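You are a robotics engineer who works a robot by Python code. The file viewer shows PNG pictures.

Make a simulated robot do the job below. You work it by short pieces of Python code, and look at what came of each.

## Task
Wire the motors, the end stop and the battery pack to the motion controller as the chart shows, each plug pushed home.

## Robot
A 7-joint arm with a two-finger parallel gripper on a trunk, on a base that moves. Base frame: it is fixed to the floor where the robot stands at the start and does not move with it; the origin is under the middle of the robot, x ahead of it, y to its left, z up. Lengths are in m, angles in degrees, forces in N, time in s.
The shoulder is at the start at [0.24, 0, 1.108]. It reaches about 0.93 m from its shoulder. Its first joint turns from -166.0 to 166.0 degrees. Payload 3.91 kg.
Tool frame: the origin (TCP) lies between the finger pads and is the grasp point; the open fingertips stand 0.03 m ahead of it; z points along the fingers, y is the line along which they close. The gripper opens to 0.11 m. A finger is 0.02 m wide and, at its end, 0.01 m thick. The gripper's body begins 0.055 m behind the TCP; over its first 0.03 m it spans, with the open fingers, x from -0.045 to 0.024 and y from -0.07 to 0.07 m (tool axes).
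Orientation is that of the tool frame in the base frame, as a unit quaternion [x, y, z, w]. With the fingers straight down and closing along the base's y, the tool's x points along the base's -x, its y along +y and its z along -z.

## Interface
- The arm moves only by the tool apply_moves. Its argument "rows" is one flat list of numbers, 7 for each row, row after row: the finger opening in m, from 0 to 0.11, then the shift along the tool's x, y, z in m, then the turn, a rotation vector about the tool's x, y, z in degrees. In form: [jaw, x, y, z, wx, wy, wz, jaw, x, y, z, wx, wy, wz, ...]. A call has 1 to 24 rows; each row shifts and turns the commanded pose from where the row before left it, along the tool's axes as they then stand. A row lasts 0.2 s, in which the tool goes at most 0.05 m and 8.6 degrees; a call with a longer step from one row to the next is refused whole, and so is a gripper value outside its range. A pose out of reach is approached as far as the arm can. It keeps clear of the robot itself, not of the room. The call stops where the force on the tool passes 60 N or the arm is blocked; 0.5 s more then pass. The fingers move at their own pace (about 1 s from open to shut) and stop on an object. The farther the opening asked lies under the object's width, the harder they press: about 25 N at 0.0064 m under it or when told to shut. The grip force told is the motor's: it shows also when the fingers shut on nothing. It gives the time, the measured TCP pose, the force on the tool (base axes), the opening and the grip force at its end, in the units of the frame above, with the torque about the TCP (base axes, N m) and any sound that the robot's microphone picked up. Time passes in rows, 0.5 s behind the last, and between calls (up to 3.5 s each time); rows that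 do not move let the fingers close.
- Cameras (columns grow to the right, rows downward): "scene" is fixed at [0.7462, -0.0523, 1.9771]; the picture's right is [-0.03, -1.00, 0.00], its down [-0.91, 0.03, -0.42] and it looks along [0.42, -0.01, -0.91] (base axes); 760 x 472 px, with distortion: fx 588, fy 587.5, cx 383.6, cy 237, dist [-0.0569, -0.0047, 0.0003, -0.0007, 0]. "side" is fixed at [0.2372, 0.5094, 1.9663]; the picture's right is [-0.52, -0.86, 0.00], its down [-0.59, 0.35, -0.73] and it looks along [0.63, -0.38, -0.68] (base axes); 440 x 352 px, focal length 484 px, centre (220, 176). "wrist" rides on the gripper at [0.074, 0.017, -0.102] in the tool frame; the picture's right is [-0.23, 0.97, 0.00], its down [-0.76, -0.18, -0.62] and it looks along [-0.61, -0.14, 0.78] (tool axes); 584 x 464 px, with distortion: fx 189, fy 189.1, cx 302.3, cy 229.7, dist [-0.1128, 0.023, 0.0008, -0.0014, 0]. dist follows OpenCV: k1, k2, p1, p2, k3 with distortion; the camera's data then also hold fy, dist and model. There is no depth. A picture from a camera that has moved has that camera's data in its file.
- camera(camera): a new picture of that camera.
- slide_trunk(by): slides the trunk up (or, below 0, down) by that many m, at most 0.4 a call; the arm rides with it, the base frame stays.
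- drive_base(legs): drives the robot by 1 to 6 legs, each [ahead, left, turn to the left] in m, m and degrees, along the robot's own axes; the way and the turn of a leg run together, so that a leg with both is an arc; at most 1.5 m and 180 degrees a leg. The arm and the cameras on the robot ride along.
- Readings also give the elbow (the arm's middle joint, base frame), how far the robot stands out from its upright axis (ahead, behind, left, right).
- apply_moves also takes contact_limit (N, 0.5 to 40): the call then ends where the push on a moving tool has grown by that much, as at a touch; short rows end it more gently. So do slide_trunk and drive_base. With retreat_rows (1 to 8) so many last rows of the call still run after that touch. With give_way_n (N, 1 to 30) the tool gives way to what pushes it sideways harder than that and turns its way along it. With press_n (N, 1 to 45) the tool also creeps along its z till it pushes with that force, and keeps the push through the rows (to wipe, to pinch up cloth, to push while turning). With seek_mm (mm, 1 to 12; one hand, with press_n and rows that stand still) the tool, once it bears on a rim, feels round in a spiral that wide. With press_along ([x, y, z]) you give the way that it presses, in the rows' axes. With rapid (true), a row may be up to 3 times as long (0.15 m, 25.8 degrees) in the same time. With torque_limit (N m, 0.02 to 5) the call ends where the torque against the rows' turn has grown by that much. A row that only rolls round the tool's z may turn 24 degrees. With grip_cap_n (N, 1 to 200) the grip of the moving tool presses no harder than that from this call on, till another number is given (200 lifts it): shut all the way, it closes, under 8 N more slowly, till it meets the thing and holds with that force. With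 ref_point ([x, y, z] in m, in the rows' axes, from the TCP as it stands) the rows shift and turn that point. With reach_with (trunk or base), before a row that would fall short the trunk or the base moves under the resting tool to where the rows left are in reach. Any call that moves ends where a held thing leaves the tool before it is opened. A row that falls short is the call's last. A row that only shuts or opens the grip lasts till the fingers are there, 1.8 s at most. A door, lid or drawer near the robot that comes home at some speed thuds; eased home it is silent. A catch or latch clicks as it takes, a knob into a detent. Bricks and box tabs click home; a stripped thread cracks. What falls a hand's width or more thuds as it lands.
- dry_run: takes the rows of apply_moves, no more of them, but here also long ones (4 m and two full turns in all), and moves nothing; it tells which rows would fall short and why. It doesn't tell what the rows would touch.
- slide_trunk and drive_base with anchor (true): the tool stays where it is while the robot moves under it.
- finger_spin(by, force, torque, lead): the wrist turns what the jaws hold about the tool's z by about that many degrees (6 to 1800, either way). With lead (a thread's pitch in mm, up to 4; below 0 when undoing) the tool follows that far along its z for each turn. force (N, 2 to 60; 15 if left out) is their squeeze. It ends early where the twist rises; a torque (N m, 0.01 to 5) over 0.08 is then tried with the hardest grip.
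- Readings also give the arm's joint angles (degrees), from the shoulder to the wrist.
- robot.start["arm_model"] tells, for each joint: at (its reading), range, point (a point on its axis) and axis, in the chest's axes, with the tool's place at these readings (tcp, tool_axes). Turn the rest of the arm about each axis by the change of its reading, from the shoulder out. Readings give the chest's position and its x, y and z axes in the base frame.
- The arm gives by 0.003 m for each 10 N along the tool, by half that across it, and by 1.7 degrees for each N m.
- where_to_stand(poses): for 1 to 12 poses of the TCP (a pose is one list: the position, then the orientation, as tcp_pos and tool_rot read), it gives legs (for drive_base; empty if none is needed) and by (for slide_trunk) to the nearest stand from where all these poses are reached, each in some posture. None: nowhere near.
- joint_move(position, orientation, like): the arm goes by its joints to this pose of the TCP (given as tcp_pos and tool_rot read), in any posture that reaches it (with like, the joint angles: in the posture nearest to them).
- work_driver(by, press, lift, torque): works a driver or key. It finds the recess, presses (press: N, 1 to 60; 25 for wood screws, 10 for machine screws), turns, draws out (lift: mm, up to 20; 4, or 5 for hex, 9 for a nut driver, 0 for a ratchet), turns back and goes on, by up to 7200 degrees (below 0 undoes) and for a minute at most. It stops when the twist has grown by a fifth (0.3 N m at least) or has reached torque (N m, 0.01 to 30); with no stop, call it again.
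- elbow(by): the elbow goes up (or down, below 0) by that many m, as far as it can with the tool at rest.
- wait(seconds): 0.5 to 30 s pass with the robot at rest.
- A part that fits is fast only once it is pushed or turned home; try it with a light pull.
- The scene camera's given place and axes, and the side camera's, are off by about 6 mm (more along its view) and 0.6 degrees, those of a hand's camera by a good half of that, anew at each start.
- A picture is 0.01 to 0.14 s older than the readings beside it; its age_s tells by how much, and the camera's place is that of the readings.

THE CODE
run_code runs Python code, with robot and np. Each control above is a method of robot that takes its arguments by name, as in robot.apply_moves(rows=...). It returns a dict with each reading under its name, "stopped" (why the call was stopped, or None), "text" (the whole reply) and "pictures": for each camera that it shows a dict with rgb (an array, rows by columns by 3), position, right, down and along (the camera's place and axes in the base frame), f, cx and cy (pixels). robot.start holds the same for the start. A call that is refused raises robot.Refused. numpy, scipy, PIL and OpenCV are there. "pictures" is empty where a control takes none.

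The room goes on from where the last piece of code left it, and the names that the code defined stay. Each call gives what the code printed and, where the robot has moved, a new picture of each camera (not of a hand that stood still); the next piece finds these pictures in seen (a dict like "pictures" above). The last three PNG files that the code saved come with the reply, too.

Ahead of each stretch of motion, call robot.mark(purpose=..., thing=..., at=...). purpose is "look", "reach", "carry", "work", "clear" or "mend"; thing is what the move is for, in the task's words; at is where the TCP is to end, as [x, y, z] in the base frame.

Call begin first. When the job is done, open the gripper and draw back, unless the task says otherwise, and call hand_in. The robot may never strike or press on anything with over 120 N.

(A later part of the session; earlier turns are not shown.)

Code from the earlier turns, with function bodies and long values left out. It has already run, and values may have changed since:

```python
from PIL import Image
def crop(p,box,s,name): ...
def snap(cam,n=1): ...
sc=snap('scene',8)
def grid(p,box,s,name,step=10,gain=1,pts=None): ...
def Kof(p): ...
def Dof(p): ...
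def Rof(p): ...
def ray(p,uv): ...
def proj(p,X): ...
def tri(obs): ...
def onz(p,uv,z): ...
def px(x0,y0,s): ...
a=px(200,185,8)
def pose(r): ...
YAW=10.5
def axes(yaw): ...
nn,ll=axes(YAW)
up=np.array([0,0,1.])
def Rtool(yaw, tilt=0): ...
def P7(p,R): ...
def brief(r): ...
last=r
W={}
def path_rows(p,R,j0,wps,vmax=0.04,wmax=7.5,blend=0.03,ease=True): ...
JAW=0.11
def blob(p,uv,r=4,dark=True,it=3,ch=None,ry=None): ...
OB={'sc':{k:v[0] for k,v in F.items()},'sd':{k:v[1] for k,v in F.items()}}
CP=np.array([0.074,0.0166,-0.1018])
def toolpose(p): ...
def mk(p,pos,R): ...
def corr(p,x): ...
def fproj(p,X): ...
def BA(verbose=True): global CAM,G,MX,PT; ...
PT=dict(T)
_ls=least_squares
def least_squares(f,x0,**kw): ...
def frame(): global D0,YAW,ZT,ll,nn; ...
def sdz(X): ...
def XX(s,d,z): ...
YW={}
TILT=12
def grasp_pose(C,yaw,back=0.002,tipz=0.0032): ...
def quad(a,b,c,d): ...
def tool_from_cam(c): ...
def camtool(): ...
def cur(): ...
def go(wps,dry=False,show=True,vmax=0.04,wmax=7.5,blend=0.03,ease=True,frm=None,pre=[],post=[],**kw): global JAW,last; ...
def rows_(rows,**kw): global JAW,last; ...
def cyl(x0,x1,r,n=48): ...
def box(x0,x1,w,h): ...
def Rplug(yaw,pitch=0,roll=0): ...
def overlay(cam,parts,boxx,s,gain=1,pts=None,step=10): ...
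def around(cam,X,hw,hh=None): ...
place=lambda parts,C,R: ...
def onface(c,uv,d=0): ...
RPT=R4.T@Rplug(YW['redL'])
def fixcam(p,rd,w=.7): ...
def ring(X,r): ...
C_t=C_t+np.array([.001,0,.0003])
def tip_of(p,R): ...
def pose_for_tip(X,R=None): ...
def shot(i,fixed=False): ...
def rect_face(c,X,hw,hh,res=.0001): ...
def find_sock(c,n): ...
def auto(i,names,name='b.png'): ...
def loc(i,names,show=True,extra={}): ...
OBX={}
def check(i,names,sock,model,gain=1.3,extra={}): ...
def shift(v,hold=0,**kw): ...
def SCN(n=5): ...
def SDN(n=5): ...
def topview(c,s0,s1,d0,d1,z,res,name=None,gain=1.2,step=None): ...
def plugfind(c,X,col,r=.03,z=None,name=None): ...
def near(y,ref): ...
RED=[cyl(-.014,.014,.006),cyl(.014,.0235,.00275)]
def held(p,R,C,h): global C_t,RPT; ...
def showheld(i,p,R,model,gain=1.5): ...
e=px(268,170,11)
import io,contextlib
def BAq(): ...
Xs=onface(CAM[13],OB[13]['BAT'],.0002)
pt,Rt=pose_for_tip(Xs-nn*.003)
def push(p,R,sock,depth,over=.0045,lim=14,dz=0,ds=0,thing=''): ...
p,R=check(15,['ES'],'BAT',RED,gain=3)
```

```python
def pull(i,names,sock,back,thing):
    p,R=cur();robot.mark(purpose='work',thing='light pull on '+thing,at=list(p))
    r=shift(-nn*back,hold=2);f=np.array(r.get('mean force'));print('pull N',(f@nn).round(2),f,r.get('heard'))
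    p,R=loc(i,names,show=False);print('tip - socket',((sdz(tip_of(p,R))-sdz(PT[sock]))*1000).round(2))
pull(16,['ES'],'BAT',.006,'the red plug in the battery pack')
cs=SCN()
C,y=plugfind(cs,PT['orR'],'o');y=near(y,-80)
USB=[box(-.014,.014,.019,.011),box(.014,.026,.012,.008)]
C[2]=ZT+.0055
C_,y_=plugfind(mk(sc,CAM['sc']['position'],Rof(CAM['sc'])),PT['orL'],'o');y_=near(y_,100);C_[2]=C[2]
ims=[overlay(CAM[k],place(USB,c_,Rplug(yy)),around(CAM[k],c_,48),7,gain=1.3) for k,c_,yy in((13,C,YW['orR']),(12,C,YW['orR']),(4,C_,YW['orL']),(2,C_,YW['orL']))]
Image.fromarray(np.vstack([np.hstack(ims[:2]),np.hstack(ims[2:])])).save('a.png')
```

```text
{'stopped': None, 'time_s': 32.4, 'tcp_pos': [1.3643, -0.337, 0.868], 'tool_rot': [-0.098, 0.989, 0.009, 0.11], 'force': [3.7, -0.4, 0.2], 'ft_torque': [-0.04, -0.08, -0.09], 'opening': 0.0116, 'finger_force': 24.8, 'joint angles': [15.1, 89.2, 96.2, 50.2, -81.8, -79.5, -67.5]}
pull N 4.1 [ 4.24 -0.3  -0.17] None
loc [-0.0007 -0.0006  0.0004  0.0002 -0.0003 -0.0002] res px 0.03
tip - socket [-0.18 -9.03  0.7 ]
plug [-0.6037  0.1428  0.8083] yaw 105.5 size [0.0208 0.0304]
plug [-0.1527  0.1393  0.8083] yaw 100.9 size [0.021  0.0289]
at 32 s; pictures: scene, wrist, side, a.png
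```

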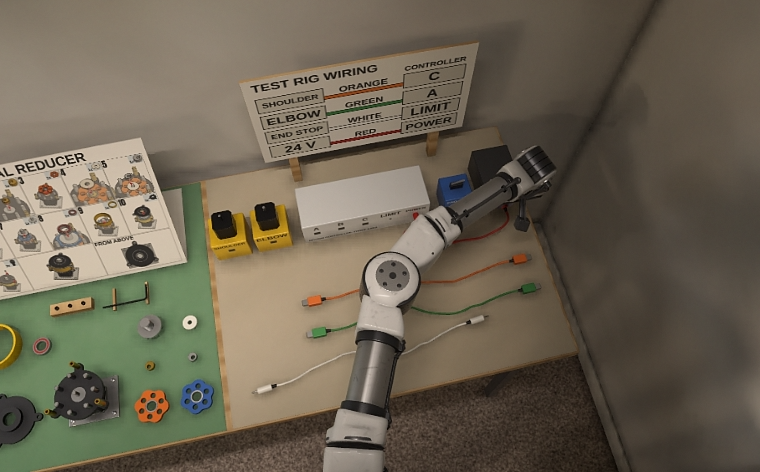

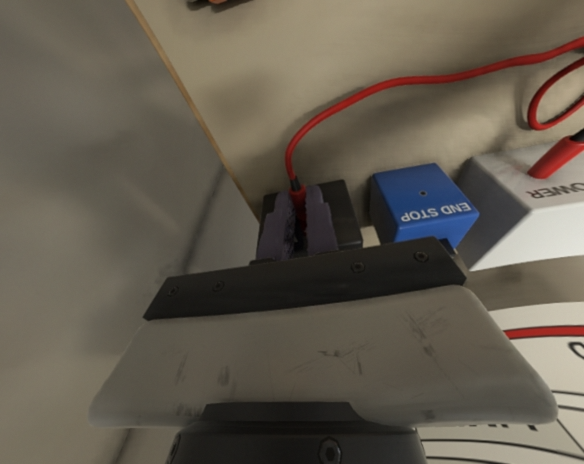

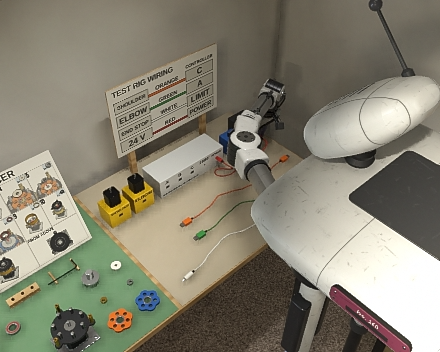

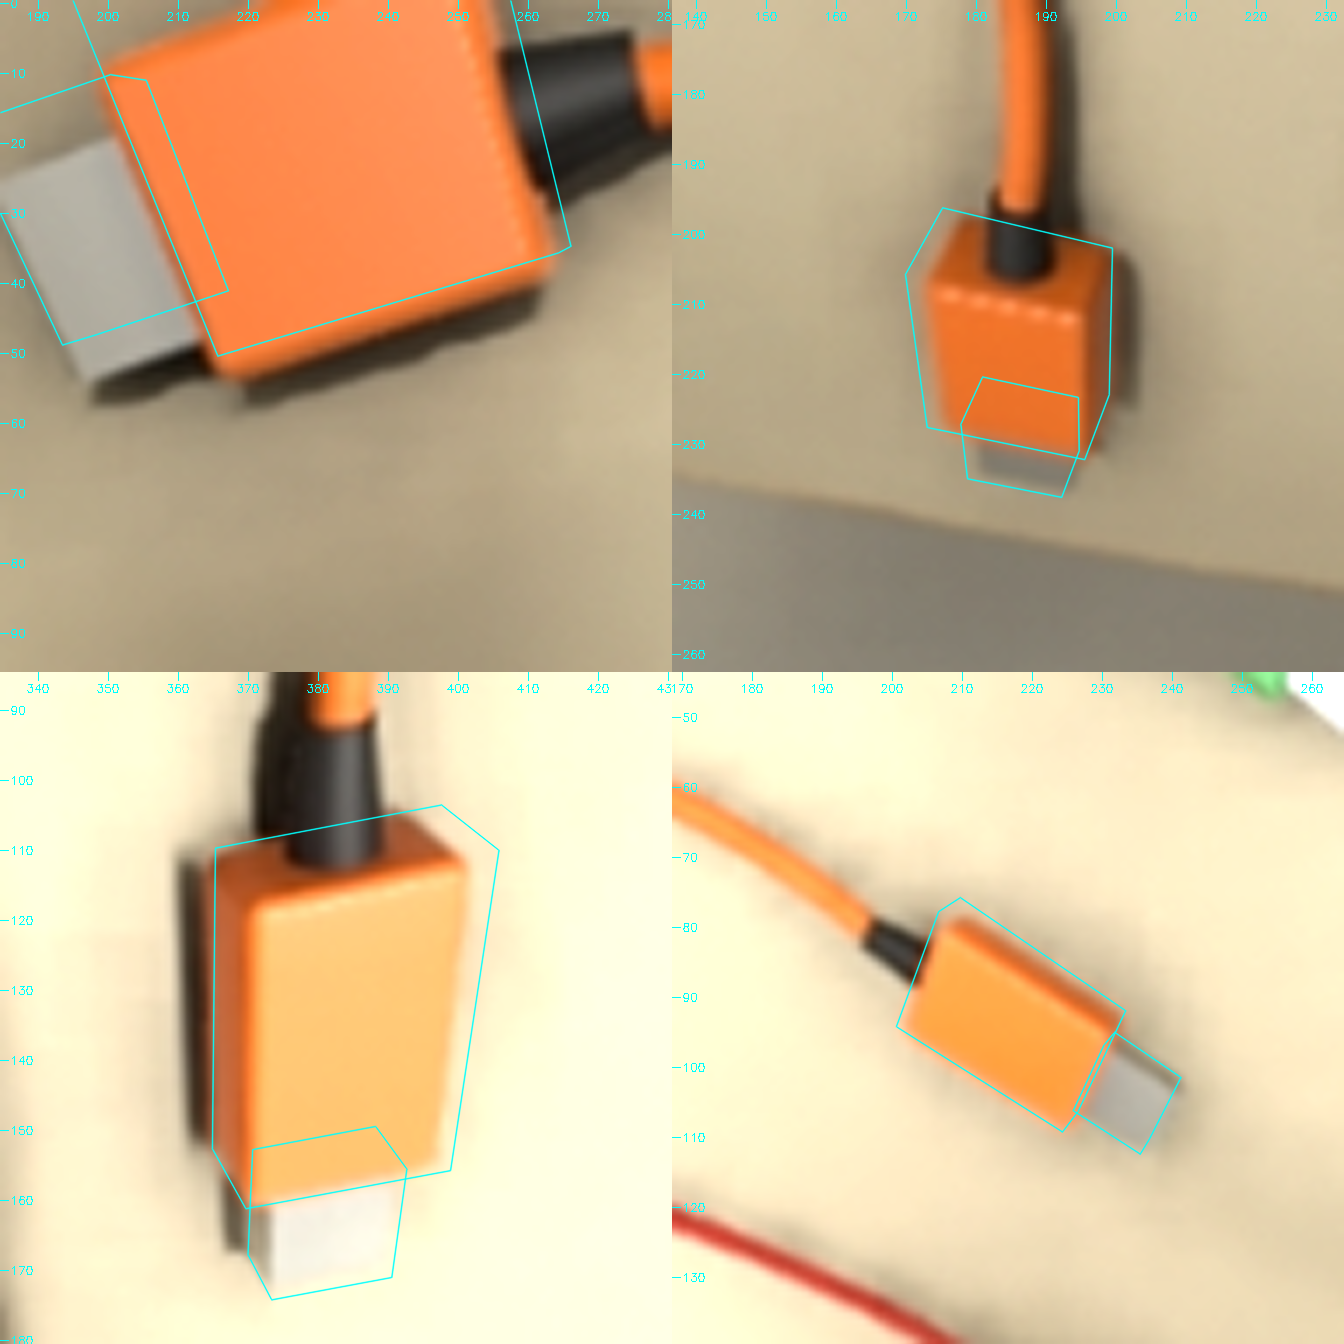

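```python
C=C+nn*.0013;y=YW['orR']
pg,Rg=grasp_pose(C,y,tipz=.0025)
p,R=cur()
robot.mark(purpose='clear',thing='red cable plug in the battery pack',at=list(p+up*.035-nn*.015))
rows_([.036,0,0,0,0,0,0])
p,R=cur()
robot.mark(purpose='reach',thing='orange cable, plug for C',at=list(pg))
go([(p+up*.035-nn*.012,R,.036),(pg+up*.06+nn*.015,Rtool(y+8,TILT),.036),(pg+up*.026,Rg,.036)],blend=.02)
shot(17);c=CAM[17]=corr(W[17],MX)
USB=[box(-.0138,.0138,.018,.010),box(.0138,.0258,.012,.0065)]
C[2]=ZT+.005;C_=C_+nn*.0012;C_[2]=C[2]
ims=[overlay(CAM[k],place(USB,c_,Rplug(yy)),around(CAM[k],c_,48),7,gain=1.1) for k,c_,yy in((17,C,YW['orR']),(12,C,YW['orR']),(4,C_,YW['orL']),(2,C_,YW['orL']))]
Image.fromarray(np.vstack([np.hstack(ims[:2]),np.hstack(ims[2:])])).save('a.png')
```

```text
{'stopped': None, 'time_s': 33.6, 'tcp_pos': [1.3643, -0.337, 0.868], 'tool_rot': [-0.098, 0.989, 0.009, 0.11], 'force': [-0.2, -0.6, 0.0], 'ft_torque': [0.01, -0.01, -0.01], 'opening': 0.0359, 'finger_force': 0.1, 'joint angles': [15.1, 89.2, 96.2, 50.1, -81.8, -79.5, -67.4]}
{'stopped': None, 'time_s': 37.2, 'tcp_pos': [1.2445, -0.3553, 0.8589], 'tool_rot': [0.638, 0.763, -0.067, 0.077], 'force': [-0.8, 0.1, 0.0], 'ft_torque': [0.0, 0.01, 0.02], 'opening': 0.0359, 'finger_force': 0.1, 'joint angles': [1.4, 86.4, 92.8, 79.9, -89.2, -75.1, 9.3]}
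at 37 s; pictures: scene, wrist, side, a.png
```

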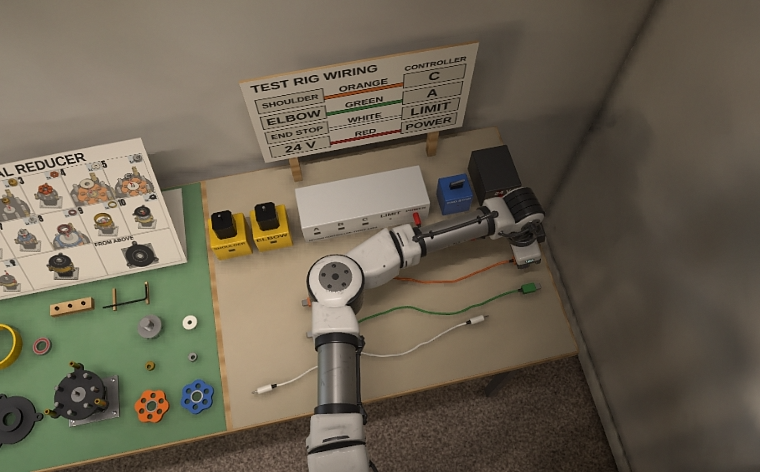

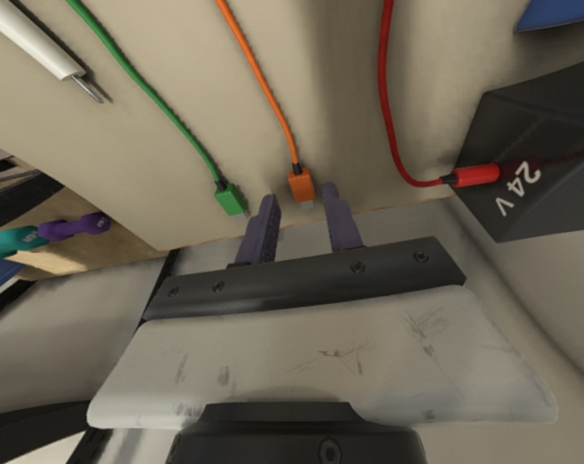

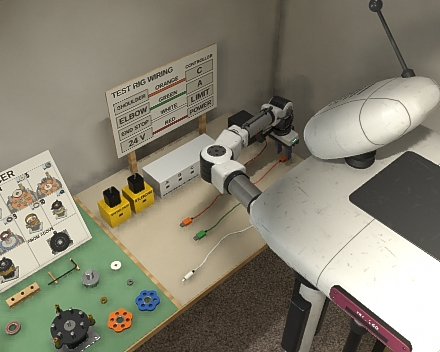

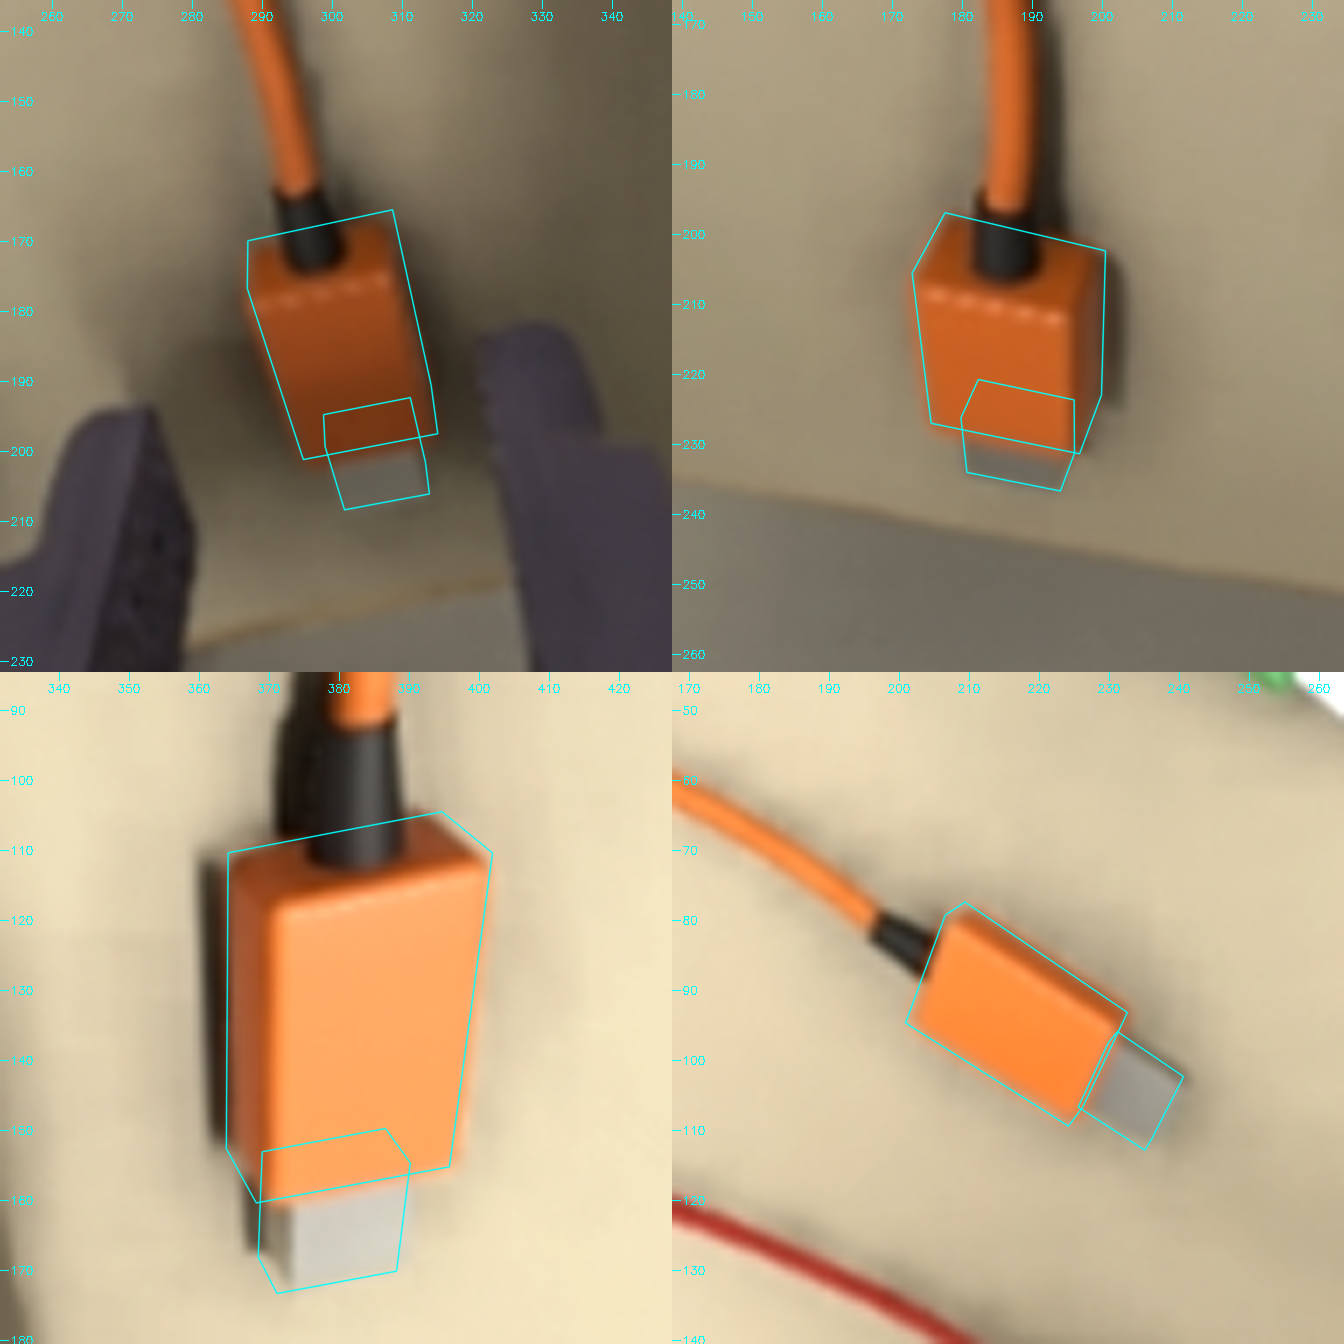

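```python
USB=[box(-.0138,.0138,.018,.0105),box(.0138,.025,.0115,.0065)];LT=.025
C=C+axes(y)[0]*.0011-axes(y)[1]*.0004
def grip(i,frm,C,y,model,h,tipz=.0025,gain=1.6):
    pg,Rg=grasp_pose(C,y,tipz=tipz);print(pg)
    go([(pg,Rg,JAW)],frm=frm,vmax=.015,contact_limit=4)
    if last['stopped']: return
    rows_([0,0,0,0,0,0,0])
    shot(i);CAM[i]=corr(W[i],MX);p,R=tool_from_cam(CAM[i]);print('raw z',(W[i]['raw']-R@CP).round(4))
    held(p,R,C,h);showheld(i,p,R,model,gain);return p,R
p,R=grip(18,tool_from_cam(CAM[17]),C,y,USB,.005)
```

```text
[ 1.24676323 -0.35679692  0.83418544]
{'stopped': None, 'time_s': 38.6, 'tcp_pos': [1.246, -0.3581, 0.8353], 'tool_rot': [0.638, 0.763, -0.069, 0.076], 'force': [0.1, -0.8, -0.5], 'ft_torque': [-0.02, 0.03, 0.02], 'opening': 0.0359, 'finger_force': 0.0, 'joint angles': [1.9, 84.3, 93.7, 78.8, -87.5, -73.7, 9.7]}
{'stopped': None, 'time_s': 39.3, 'tcp_pos': [1.246, -0.358, 0.8353], 'tool_rot': [0.638, 0.763, -0.068, 0.08], 'force': [-0.1, 0.6, 0.8], 'ft_torque': [0.0, 0.01, -0.01], 'opening': 0.0173, 'finger_force': 24.8, 'joint angles': [1.6, 84.2, 93.7, 79.3, -87.1, -73.3, 9.5]}
raw z [ 1.2446 -0.3578  0.8355]
in hand [-0.0012  0.0013  0.0289] [-0.978  0.     0.211]
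at 39 s; pictures: scene, wrist, side, a.png
```

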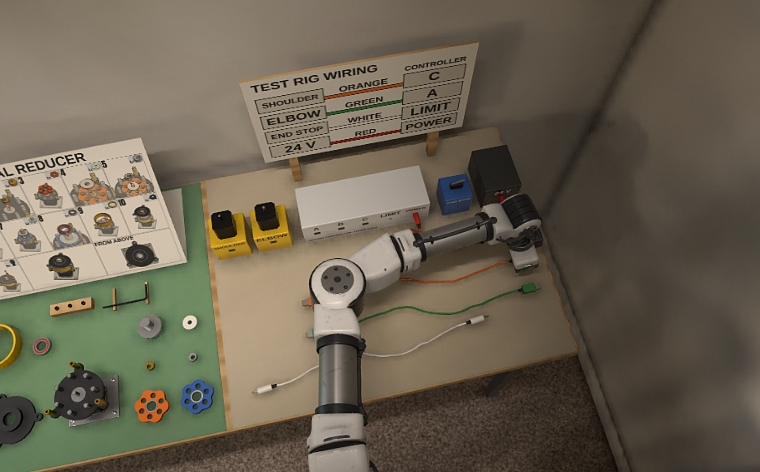

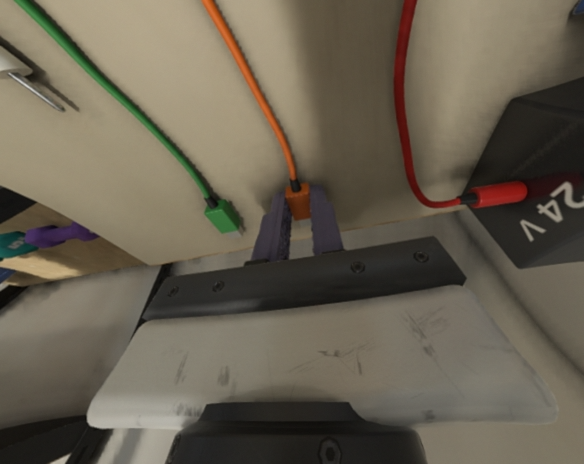

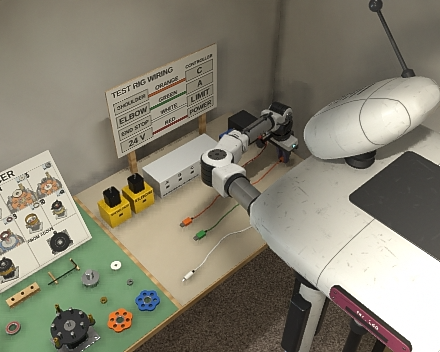

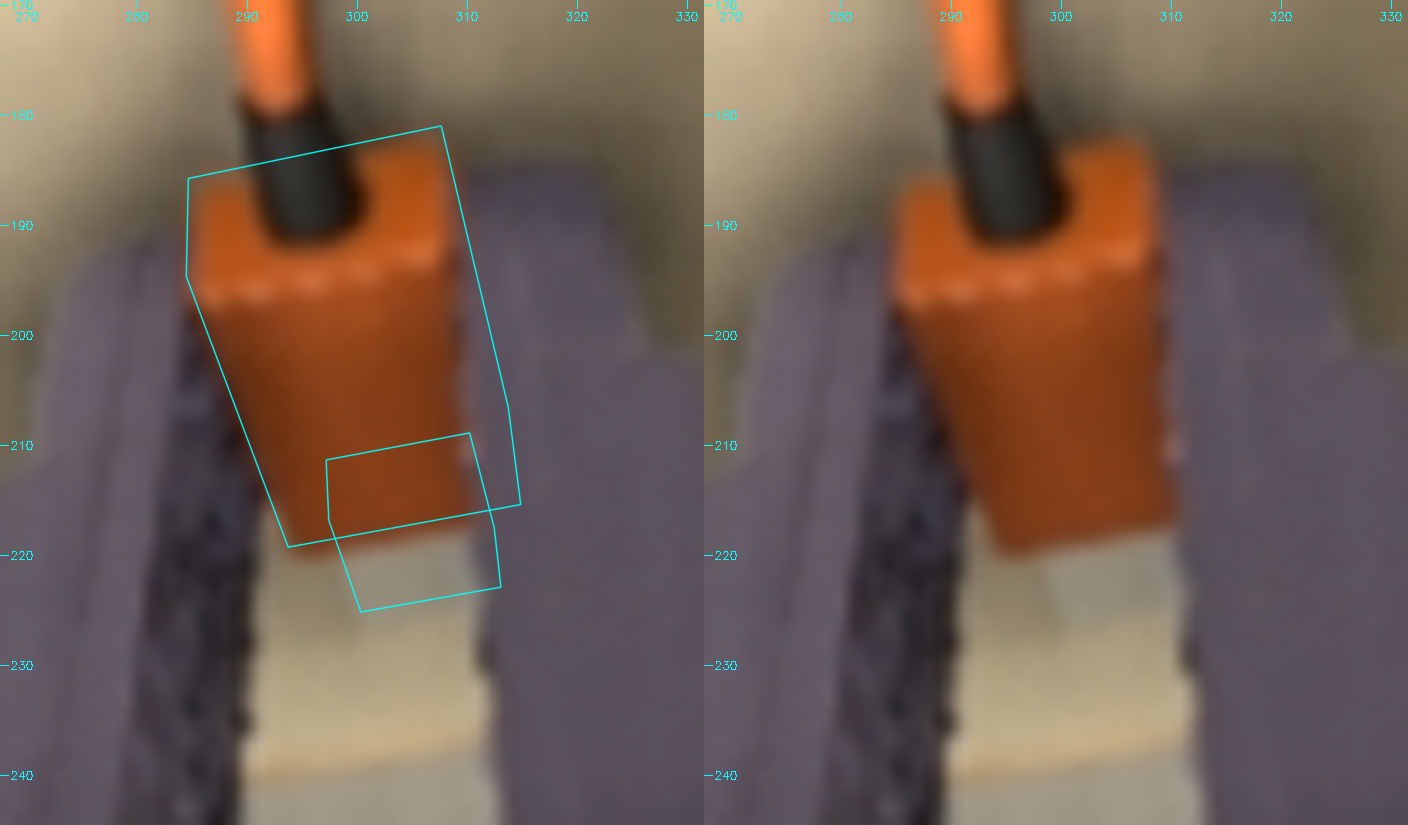

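```python
USB=[box(-.0138,.0138,.018,.011),box(.0138,.0255,.012,.008)];LT=.0255
C_t=C_t+RPT[:,0]*.0013+RPT[:,2]*.0002
pt,Rt=pose_for_tip(PT['C']-nn*.007)
robot.mark(purpose='carry',thing='orange cable plug to C',at=list(pt))
go([(p+up*.055,R,0),(XX(-.42,.135,.905),Rtool(-32,TILT),0),(XX(-.295,.085,.875),Rtool(6,TILT),0),(pt,Rt,0)],frm=(p,R))
p,R=check(19,['A','B','ES'],'C',USB,gain=1.6)
```

```text
{'stopped': None, 'time_s': 42.8, 'tcp_pos': [1.2853, -0.0377, 0.8679], 'tool_rot': [-0.1, 0.989, 0.011, 0.105], 'force': [0.1, 0.0, -0.4], 'ft_torque': [0.02, 0.0, 0.02], 'opening': 0.0173, 'finger_force': 25.5, 'joint angles': [-34.9, 90.6, 96.4, 99.5, -78.2, -78.8, -67.2]}
loc [ 0.0003 -0.0008  0.0004  0.0001 -0.     -0.0011] res px 0.07
tip - socket (s,d,z) mm [ 0.97  6.27 -0.66] axis [5.e-04 1.e+00 1.e-03]
at 43 s; pictures: scene, wrist, side, b.png, a.png
```

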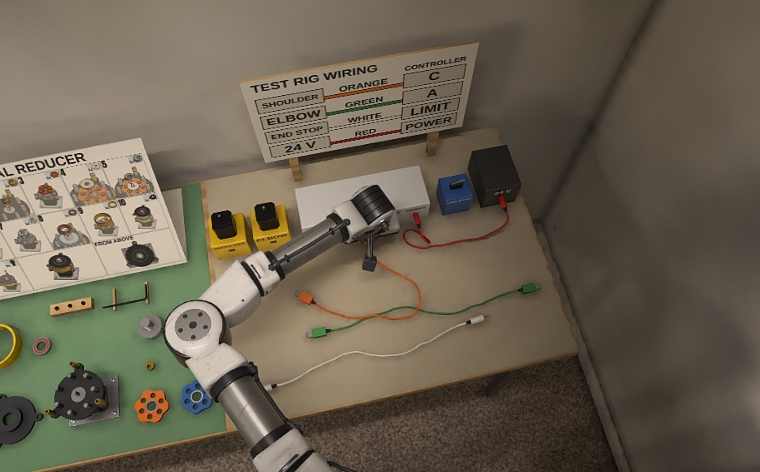

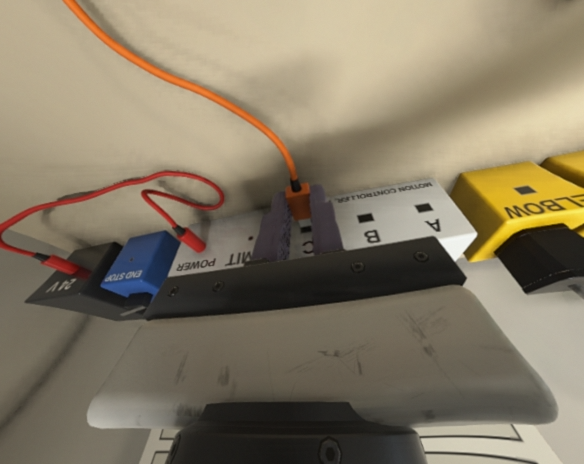

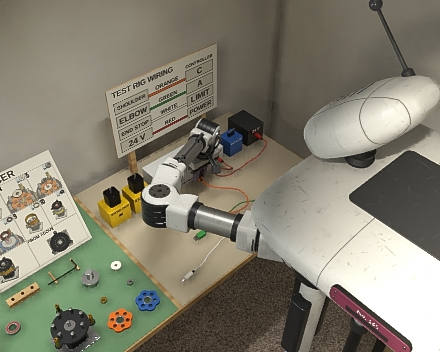

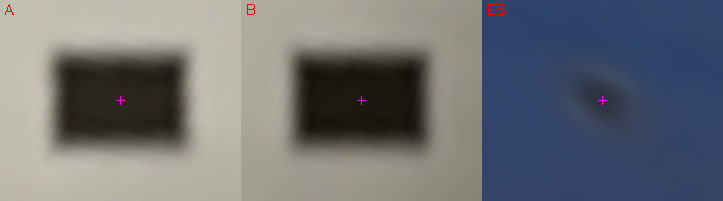

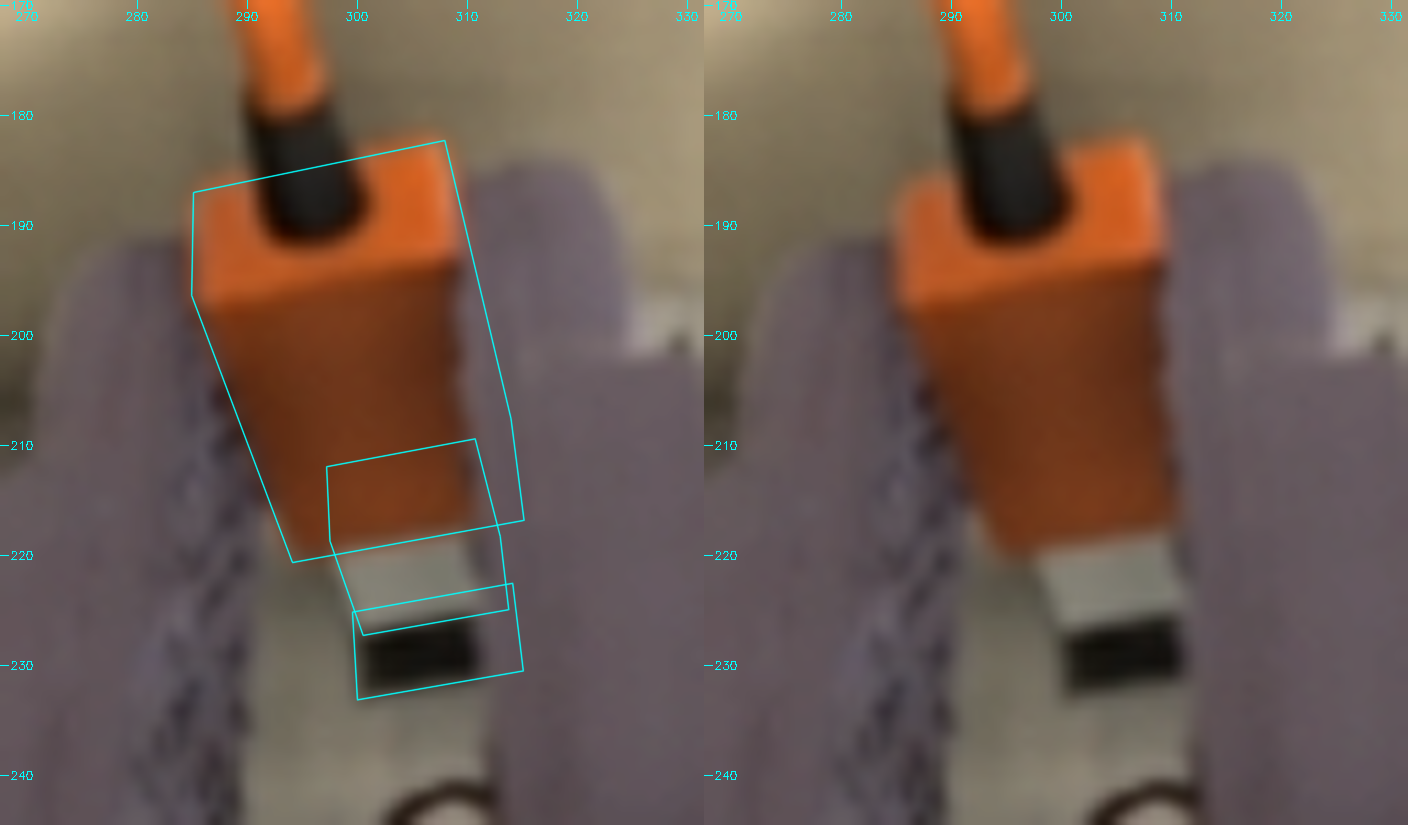

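```python
push(p,R,'C',.0117,over=.004,dz=-.0003,thing='orange cable plug into C')
p,R=check(20,['A','B','el'],'C',USB,gain=2)
```

```text
{'stopped': None, 'time_s': 45.3, 'tcp_pos': [1.3025, -0.0343, 0.8686], 'tool_rot': [-0.099, 0.99, 0.012, 0.102], 'force': [-10.5, 0.1, 1.6], 'ft_torque': [-0.03, 0.2, 0.13], 'opening': 0.0173, 'finger_force': 24.8, 'joint angles': [-33.1, 90.1, 95.8, 94.8, -79.0, -79.2, -64.1]}
heard snap
loc [-0.0001 -0.0005  0.0007  0.0002 -0.0007  0.001 ] res px 0.15
tip - socket (s,d,z) mm [  0.28 -11.63   0.41] axis [-7.0e-04  1.0e+00 -8.1e-03]
at 45 s; pictures: scene, wrist, side, b.png, a.png
```

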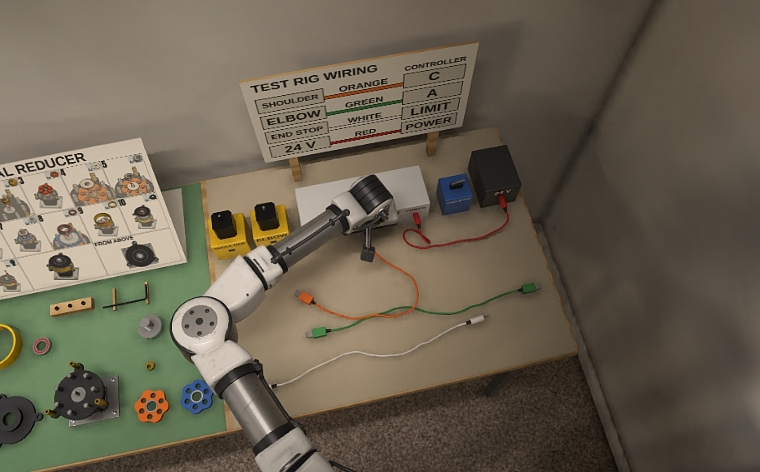

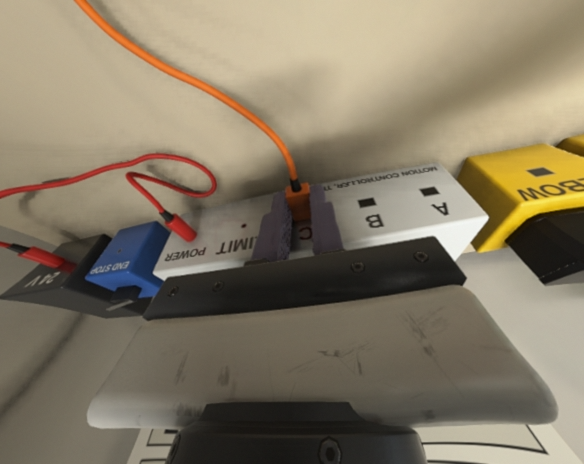

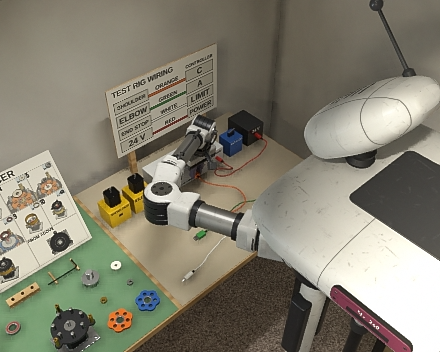

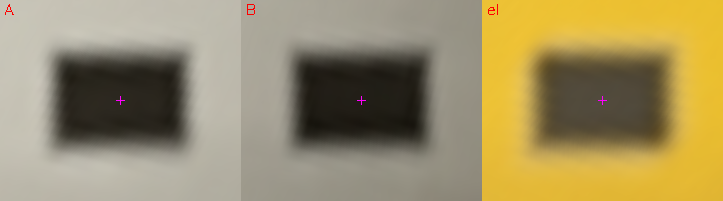

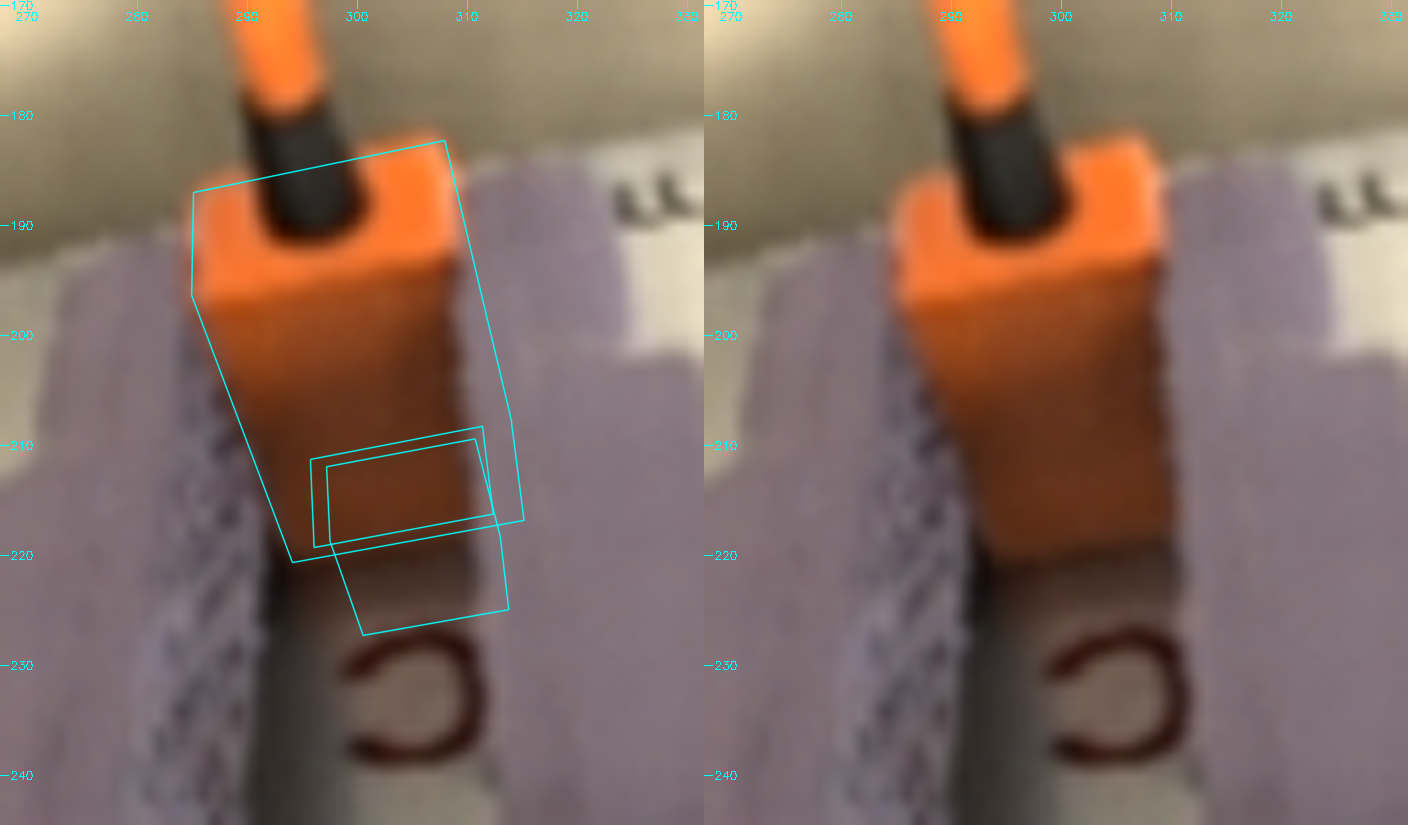

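```python
pull(21,['A','B','el'],'C',.0052,'the orange plug in C')
OB[19]=OBX[19];OB[19]['el']=find_sock(CAM[19],'el')[0];OB[20]=OBX[20]
BAq()
cs=SCN();_=topview(cs,.08,-.68,-.06,.36,ZT+.006,.0005,'a.png',step=.05)
X=onz(cs,(305,298),ZT+.006)
C,y=plugfind(cs,X,'o',r=.04,name='b.png')
```

```text
{'stopped': None, 'time_s': 45.9, 'tcp_pos': [1.3021, -0.0344, 0.8682], 'tool_rot': [-0.1, 0.989, 0.013, 0.108], 'force': [3.0, 2.2, 0.6], 'ft_torque': [-0.02, -0.1, 0.06], 'opening': 0.0173, 'finger_force': 25.0, 'joint angles': [-33.4, 90.1, 95.8, 95.7, -78.1, -78.9, -64.9]}
pull N 1.5 [1.3  1.12 1.14] None
loc [ 0.0004  0.0001  0.0003  0.0001 -0.0002  0.0013] res px 0.17
tip - socket [  0.17 -11.31   0.76]
cost 59.66155796012894 525 G [ 0.8024  0.8397 11.4139  0.0268] [0.0007 0.0005 0.0952 0.0004]
wrist [ 0.0013  0.0006  0.0002 -0.006   0.0088 -0.0055] [0.0002 0.0003 0.0004 0.002  0.0012 0.0011]
['sc rms 0.27 []', 'sd rms 0.32 []', '1 rms 0.29 []', "2 rms 0.55 [('cTFL', np.float64(1.4))]", '3 rms 0.34 []', '4 rms 0.43 []', '5 rms 0.23 []', '6 rms 0.04 []', '11 rms 0.12 []', '7 rms 0.03 []', '10 rms 0.05 []', '13 rms 0.04 []', '12 rms 0.01 []', '19 rms 0.09 []', '20 rms 0.08 []']
plug [-0.1357  0.1294  0.8084] yaw -124.5 size [0.02 0.03]
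at 46 s; pictures: scene, wrist, side, a.png, b.png
```

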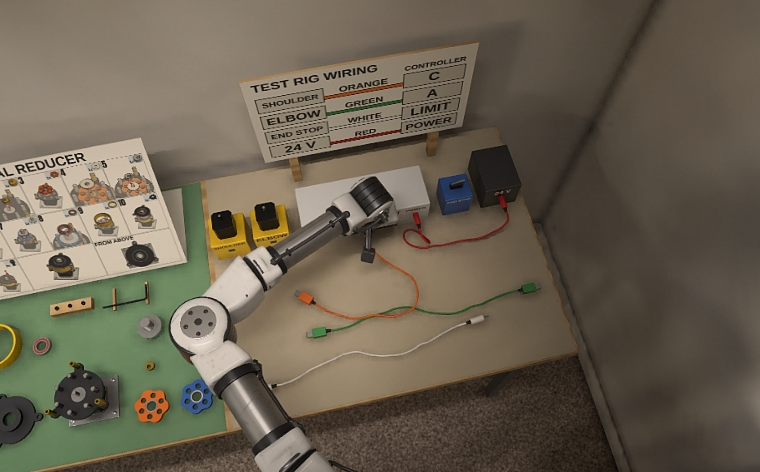

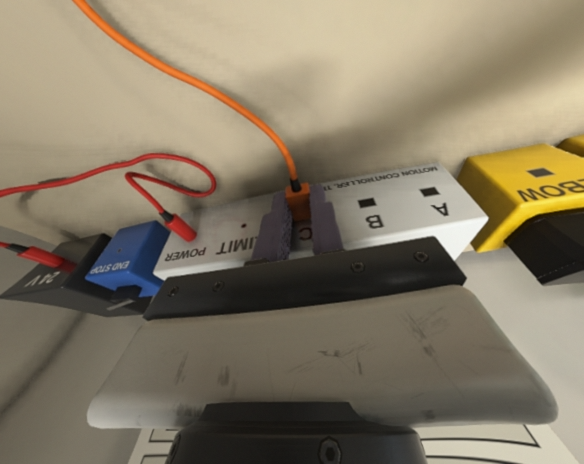

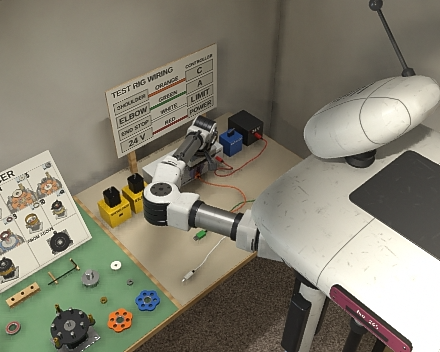

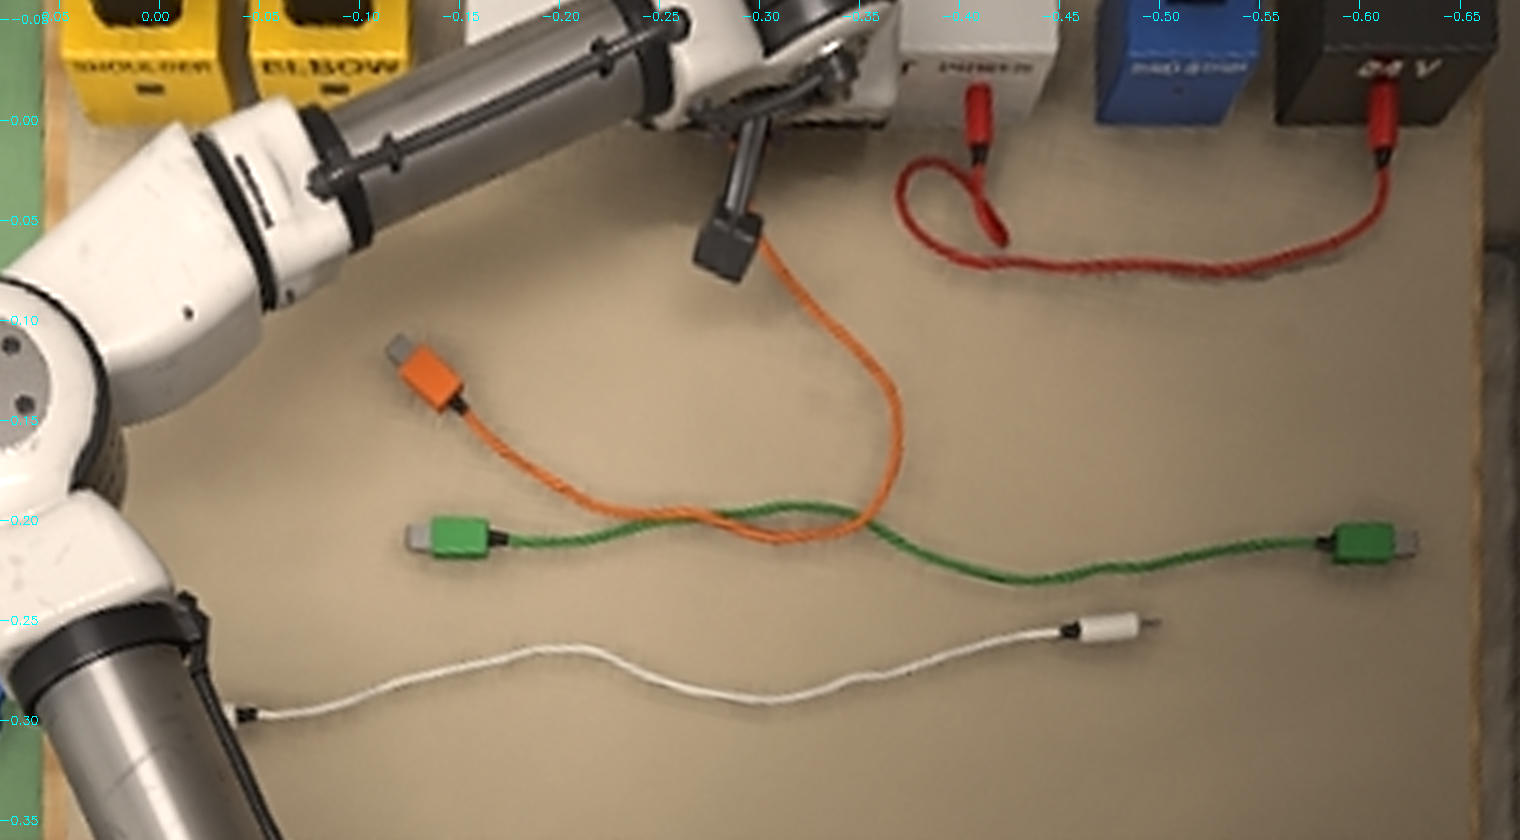

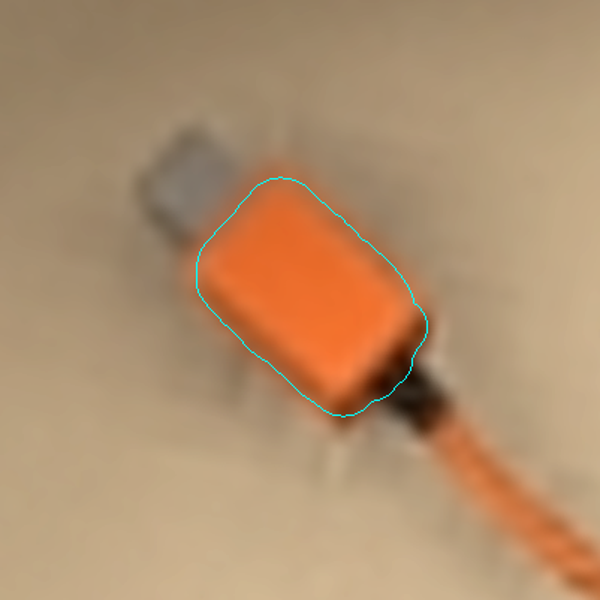

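```python
y=near(y,55);C=C+axes(y)[0]*.001+nn*.0008;C[2]=ZT+.0055
def next_plug(i,C,y,model,jaw,done,thing,via=[],gain=1.2):
    pg,Rg=grasp_pose(C,y,tipz=.0025)
    p,R=cur()
    robot.mark(purpose='clear',thing=done,at=list(p+up*.035-nn*.012))
    rows_([jaw,0,0,0,0,0,0])
    p,R=cur()
    robot.mark(purpose='reach',thing=thing,at=list(pg))
    v=p-pg;v[2]=0;v/=np.linalg.norm(v)
    go([(p+up*.04-nn*.012,R,jaw)]+via+[(pg+up*.062+v*.015,Rtool(y+.07*(YAW-y),TILT),jaw),(pg+up*.026,Rg,jaw)],blend=.02)
    shot(i);c=CAM[i]=corr(W[i],MX)
    Image.fromarray(overlay(c,place(model,C,Rplug(y)),around(c,C,34),13,gain=gain)).save('a.png')
    return tool_from_cam(c)
frm=next_plug(22,C,y,USB,.036,'orange cable plug in C','orange cable, plug for the shoulder motor')
```

```text
{'stopped': None, 'time_s': 46.9, 'tcp_pos': [1.302, -0.0356, 0.8667], 'tool_rot': [-0.1, 0.989, 0.013, 0.104], 'force': [0.7, 0.5, -0.1], 'ft_torque': [0.02, -0.01, -0.01], 'opening': 0.036, 'finger_force': 0.0, 'joint angles': [-33.2, 90.1, 95.8, 95.5, -78.5, -79.2, -64.8]}
{'stopped': None, 'time_s': 49.2, 'tcp_pos': [1.1653, 0.0935, 0.8583], 'tool_rot': [-0.465, 0.879, 0.047, 0.091], 'force': [-0.2, -0.2, -0.1], 'ft_torque': [0.03, 0.0, -0.02], 'opening': 0.036, 'finger_force': 0.1, 'joint angles': [-58.4, 91.7, 98.2, 119.8, -76.0, -85.4, -107.8]}
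at 49 s; pictures: scene, wrist, side, a.png
```

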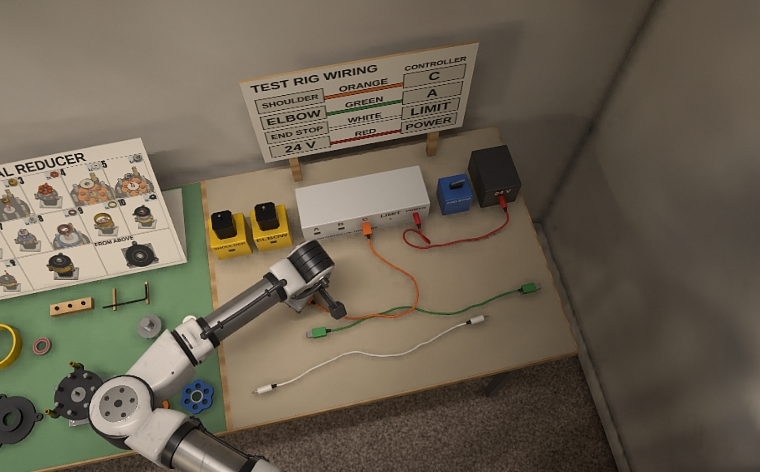

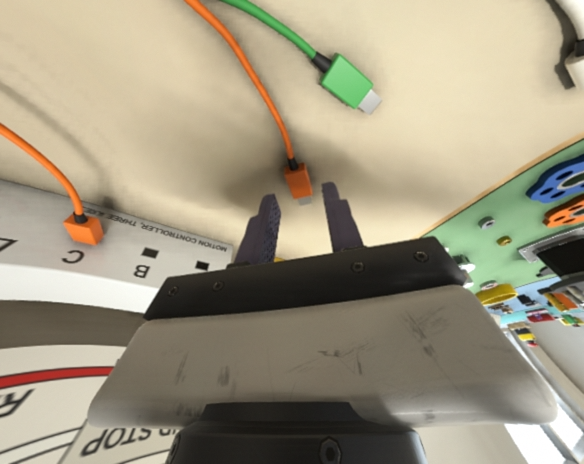

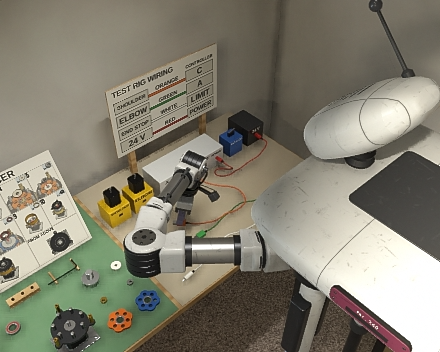

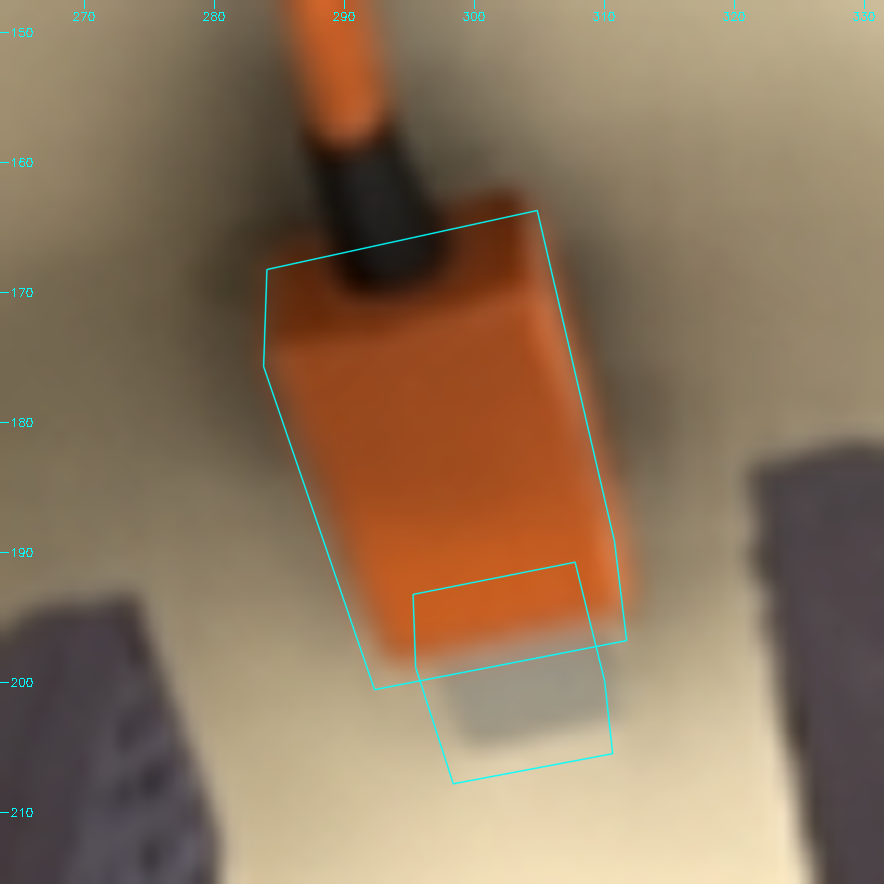

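```python
def fitplug(c,C,y,pairs):
    M=np.array([m for m,_ in pairs]);uv=np.array([u for _,u in pairs])
    f=lambda x:(fproj(c,M@Rplug(y+x[2]*1000).T+C+[x[0],x[1],0])-uv).ravel()
    s=_ls(f,np.zeros(3),x_scale=.001);print('shift mm',(s.x*1000).round(2),'res',np.abs(s.fun).max().round(2))
    return C+[s.x[0],s.x[1],0],y+s.x[2]*1000
UC=[(.0138,-.009,.0055),(.0138,.009,.0055),(-.0138,-.009,.0055),(-.0138,.009,.0055),(.0255,-.006,.004),(.0255,.006,.004)]
bx=around(CAM[22],C,34);e=px(bx[0],bx[1],13)
frm=loc(22,['B'],show=False)
C,y=fitplug(CAM[22],C,y,list(zip(UC,[e(385,670),e(637,614),e(263,349),e(547,293),e(466,752),e(620,717)])))
p,R=grip(23,frm,C,y,USB,.0052)
print(sdz(PT['elShaft']),sdz(PT['shShaft']),sdz(tri([(CAM['sc'],a(455,288)),(CAM['sd'],px(90,100,8)(352,668))])[0]))
```

```text
loc [-0.0003  0.0003 -0.0003 -0.0002 -0.0003 -0.0001] res px 0.02
shift mm [-1.06 -1.09  1.47] res 1.16
[1.16341654 0.0902283  0.83428344]
{'stopped': None, 'time_s': 50.9, 'tcp_pos': [1.1615, 0.0892, 0.8344], 'tool_rot': [-0.475, 0.873, 0.049, 0.094], 'force': [0.1, -0.7, 0.4], 'ft_torque': [0.01, -0.01, 0.02], 'opening': 0.036, 'finger_force': 0.2, 'joint angles': [-57.5, 89.7, 101.6, 119.9, -72.1, -84.2, -111.1]}
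{'stopped': None, 'time_s': 51.6, 'tcp_pos': [1.1614, 0.0894, 0.8345], 'tool_rot': [-0.475, 0.873, 0.048, 0.095], 'force': [0.5, -0.2, 0.7], 'ft_torque': [-0.01, 0.0, -0.01], 'opening': 0.0171, 'finger_force': 25.1, 'joint angles': [-57.5, 89.7, 101.6, 119.9, -72.1, -84.2, -111.0]}
raw z [1.1619 0.0886 0.8341]
in hand [-0.0042 -0.0008  0.0283] [-0.977  0.     0.213]
[-0.09034116 -0.03556577  0.93129621] [-3.12566916e-04 -3.49049852e-02  9.32981713e-01] [-0.0713089  -0.01438591  0.918782  ]
at 52 s; pictures: scene, wrist, side, a.png
```

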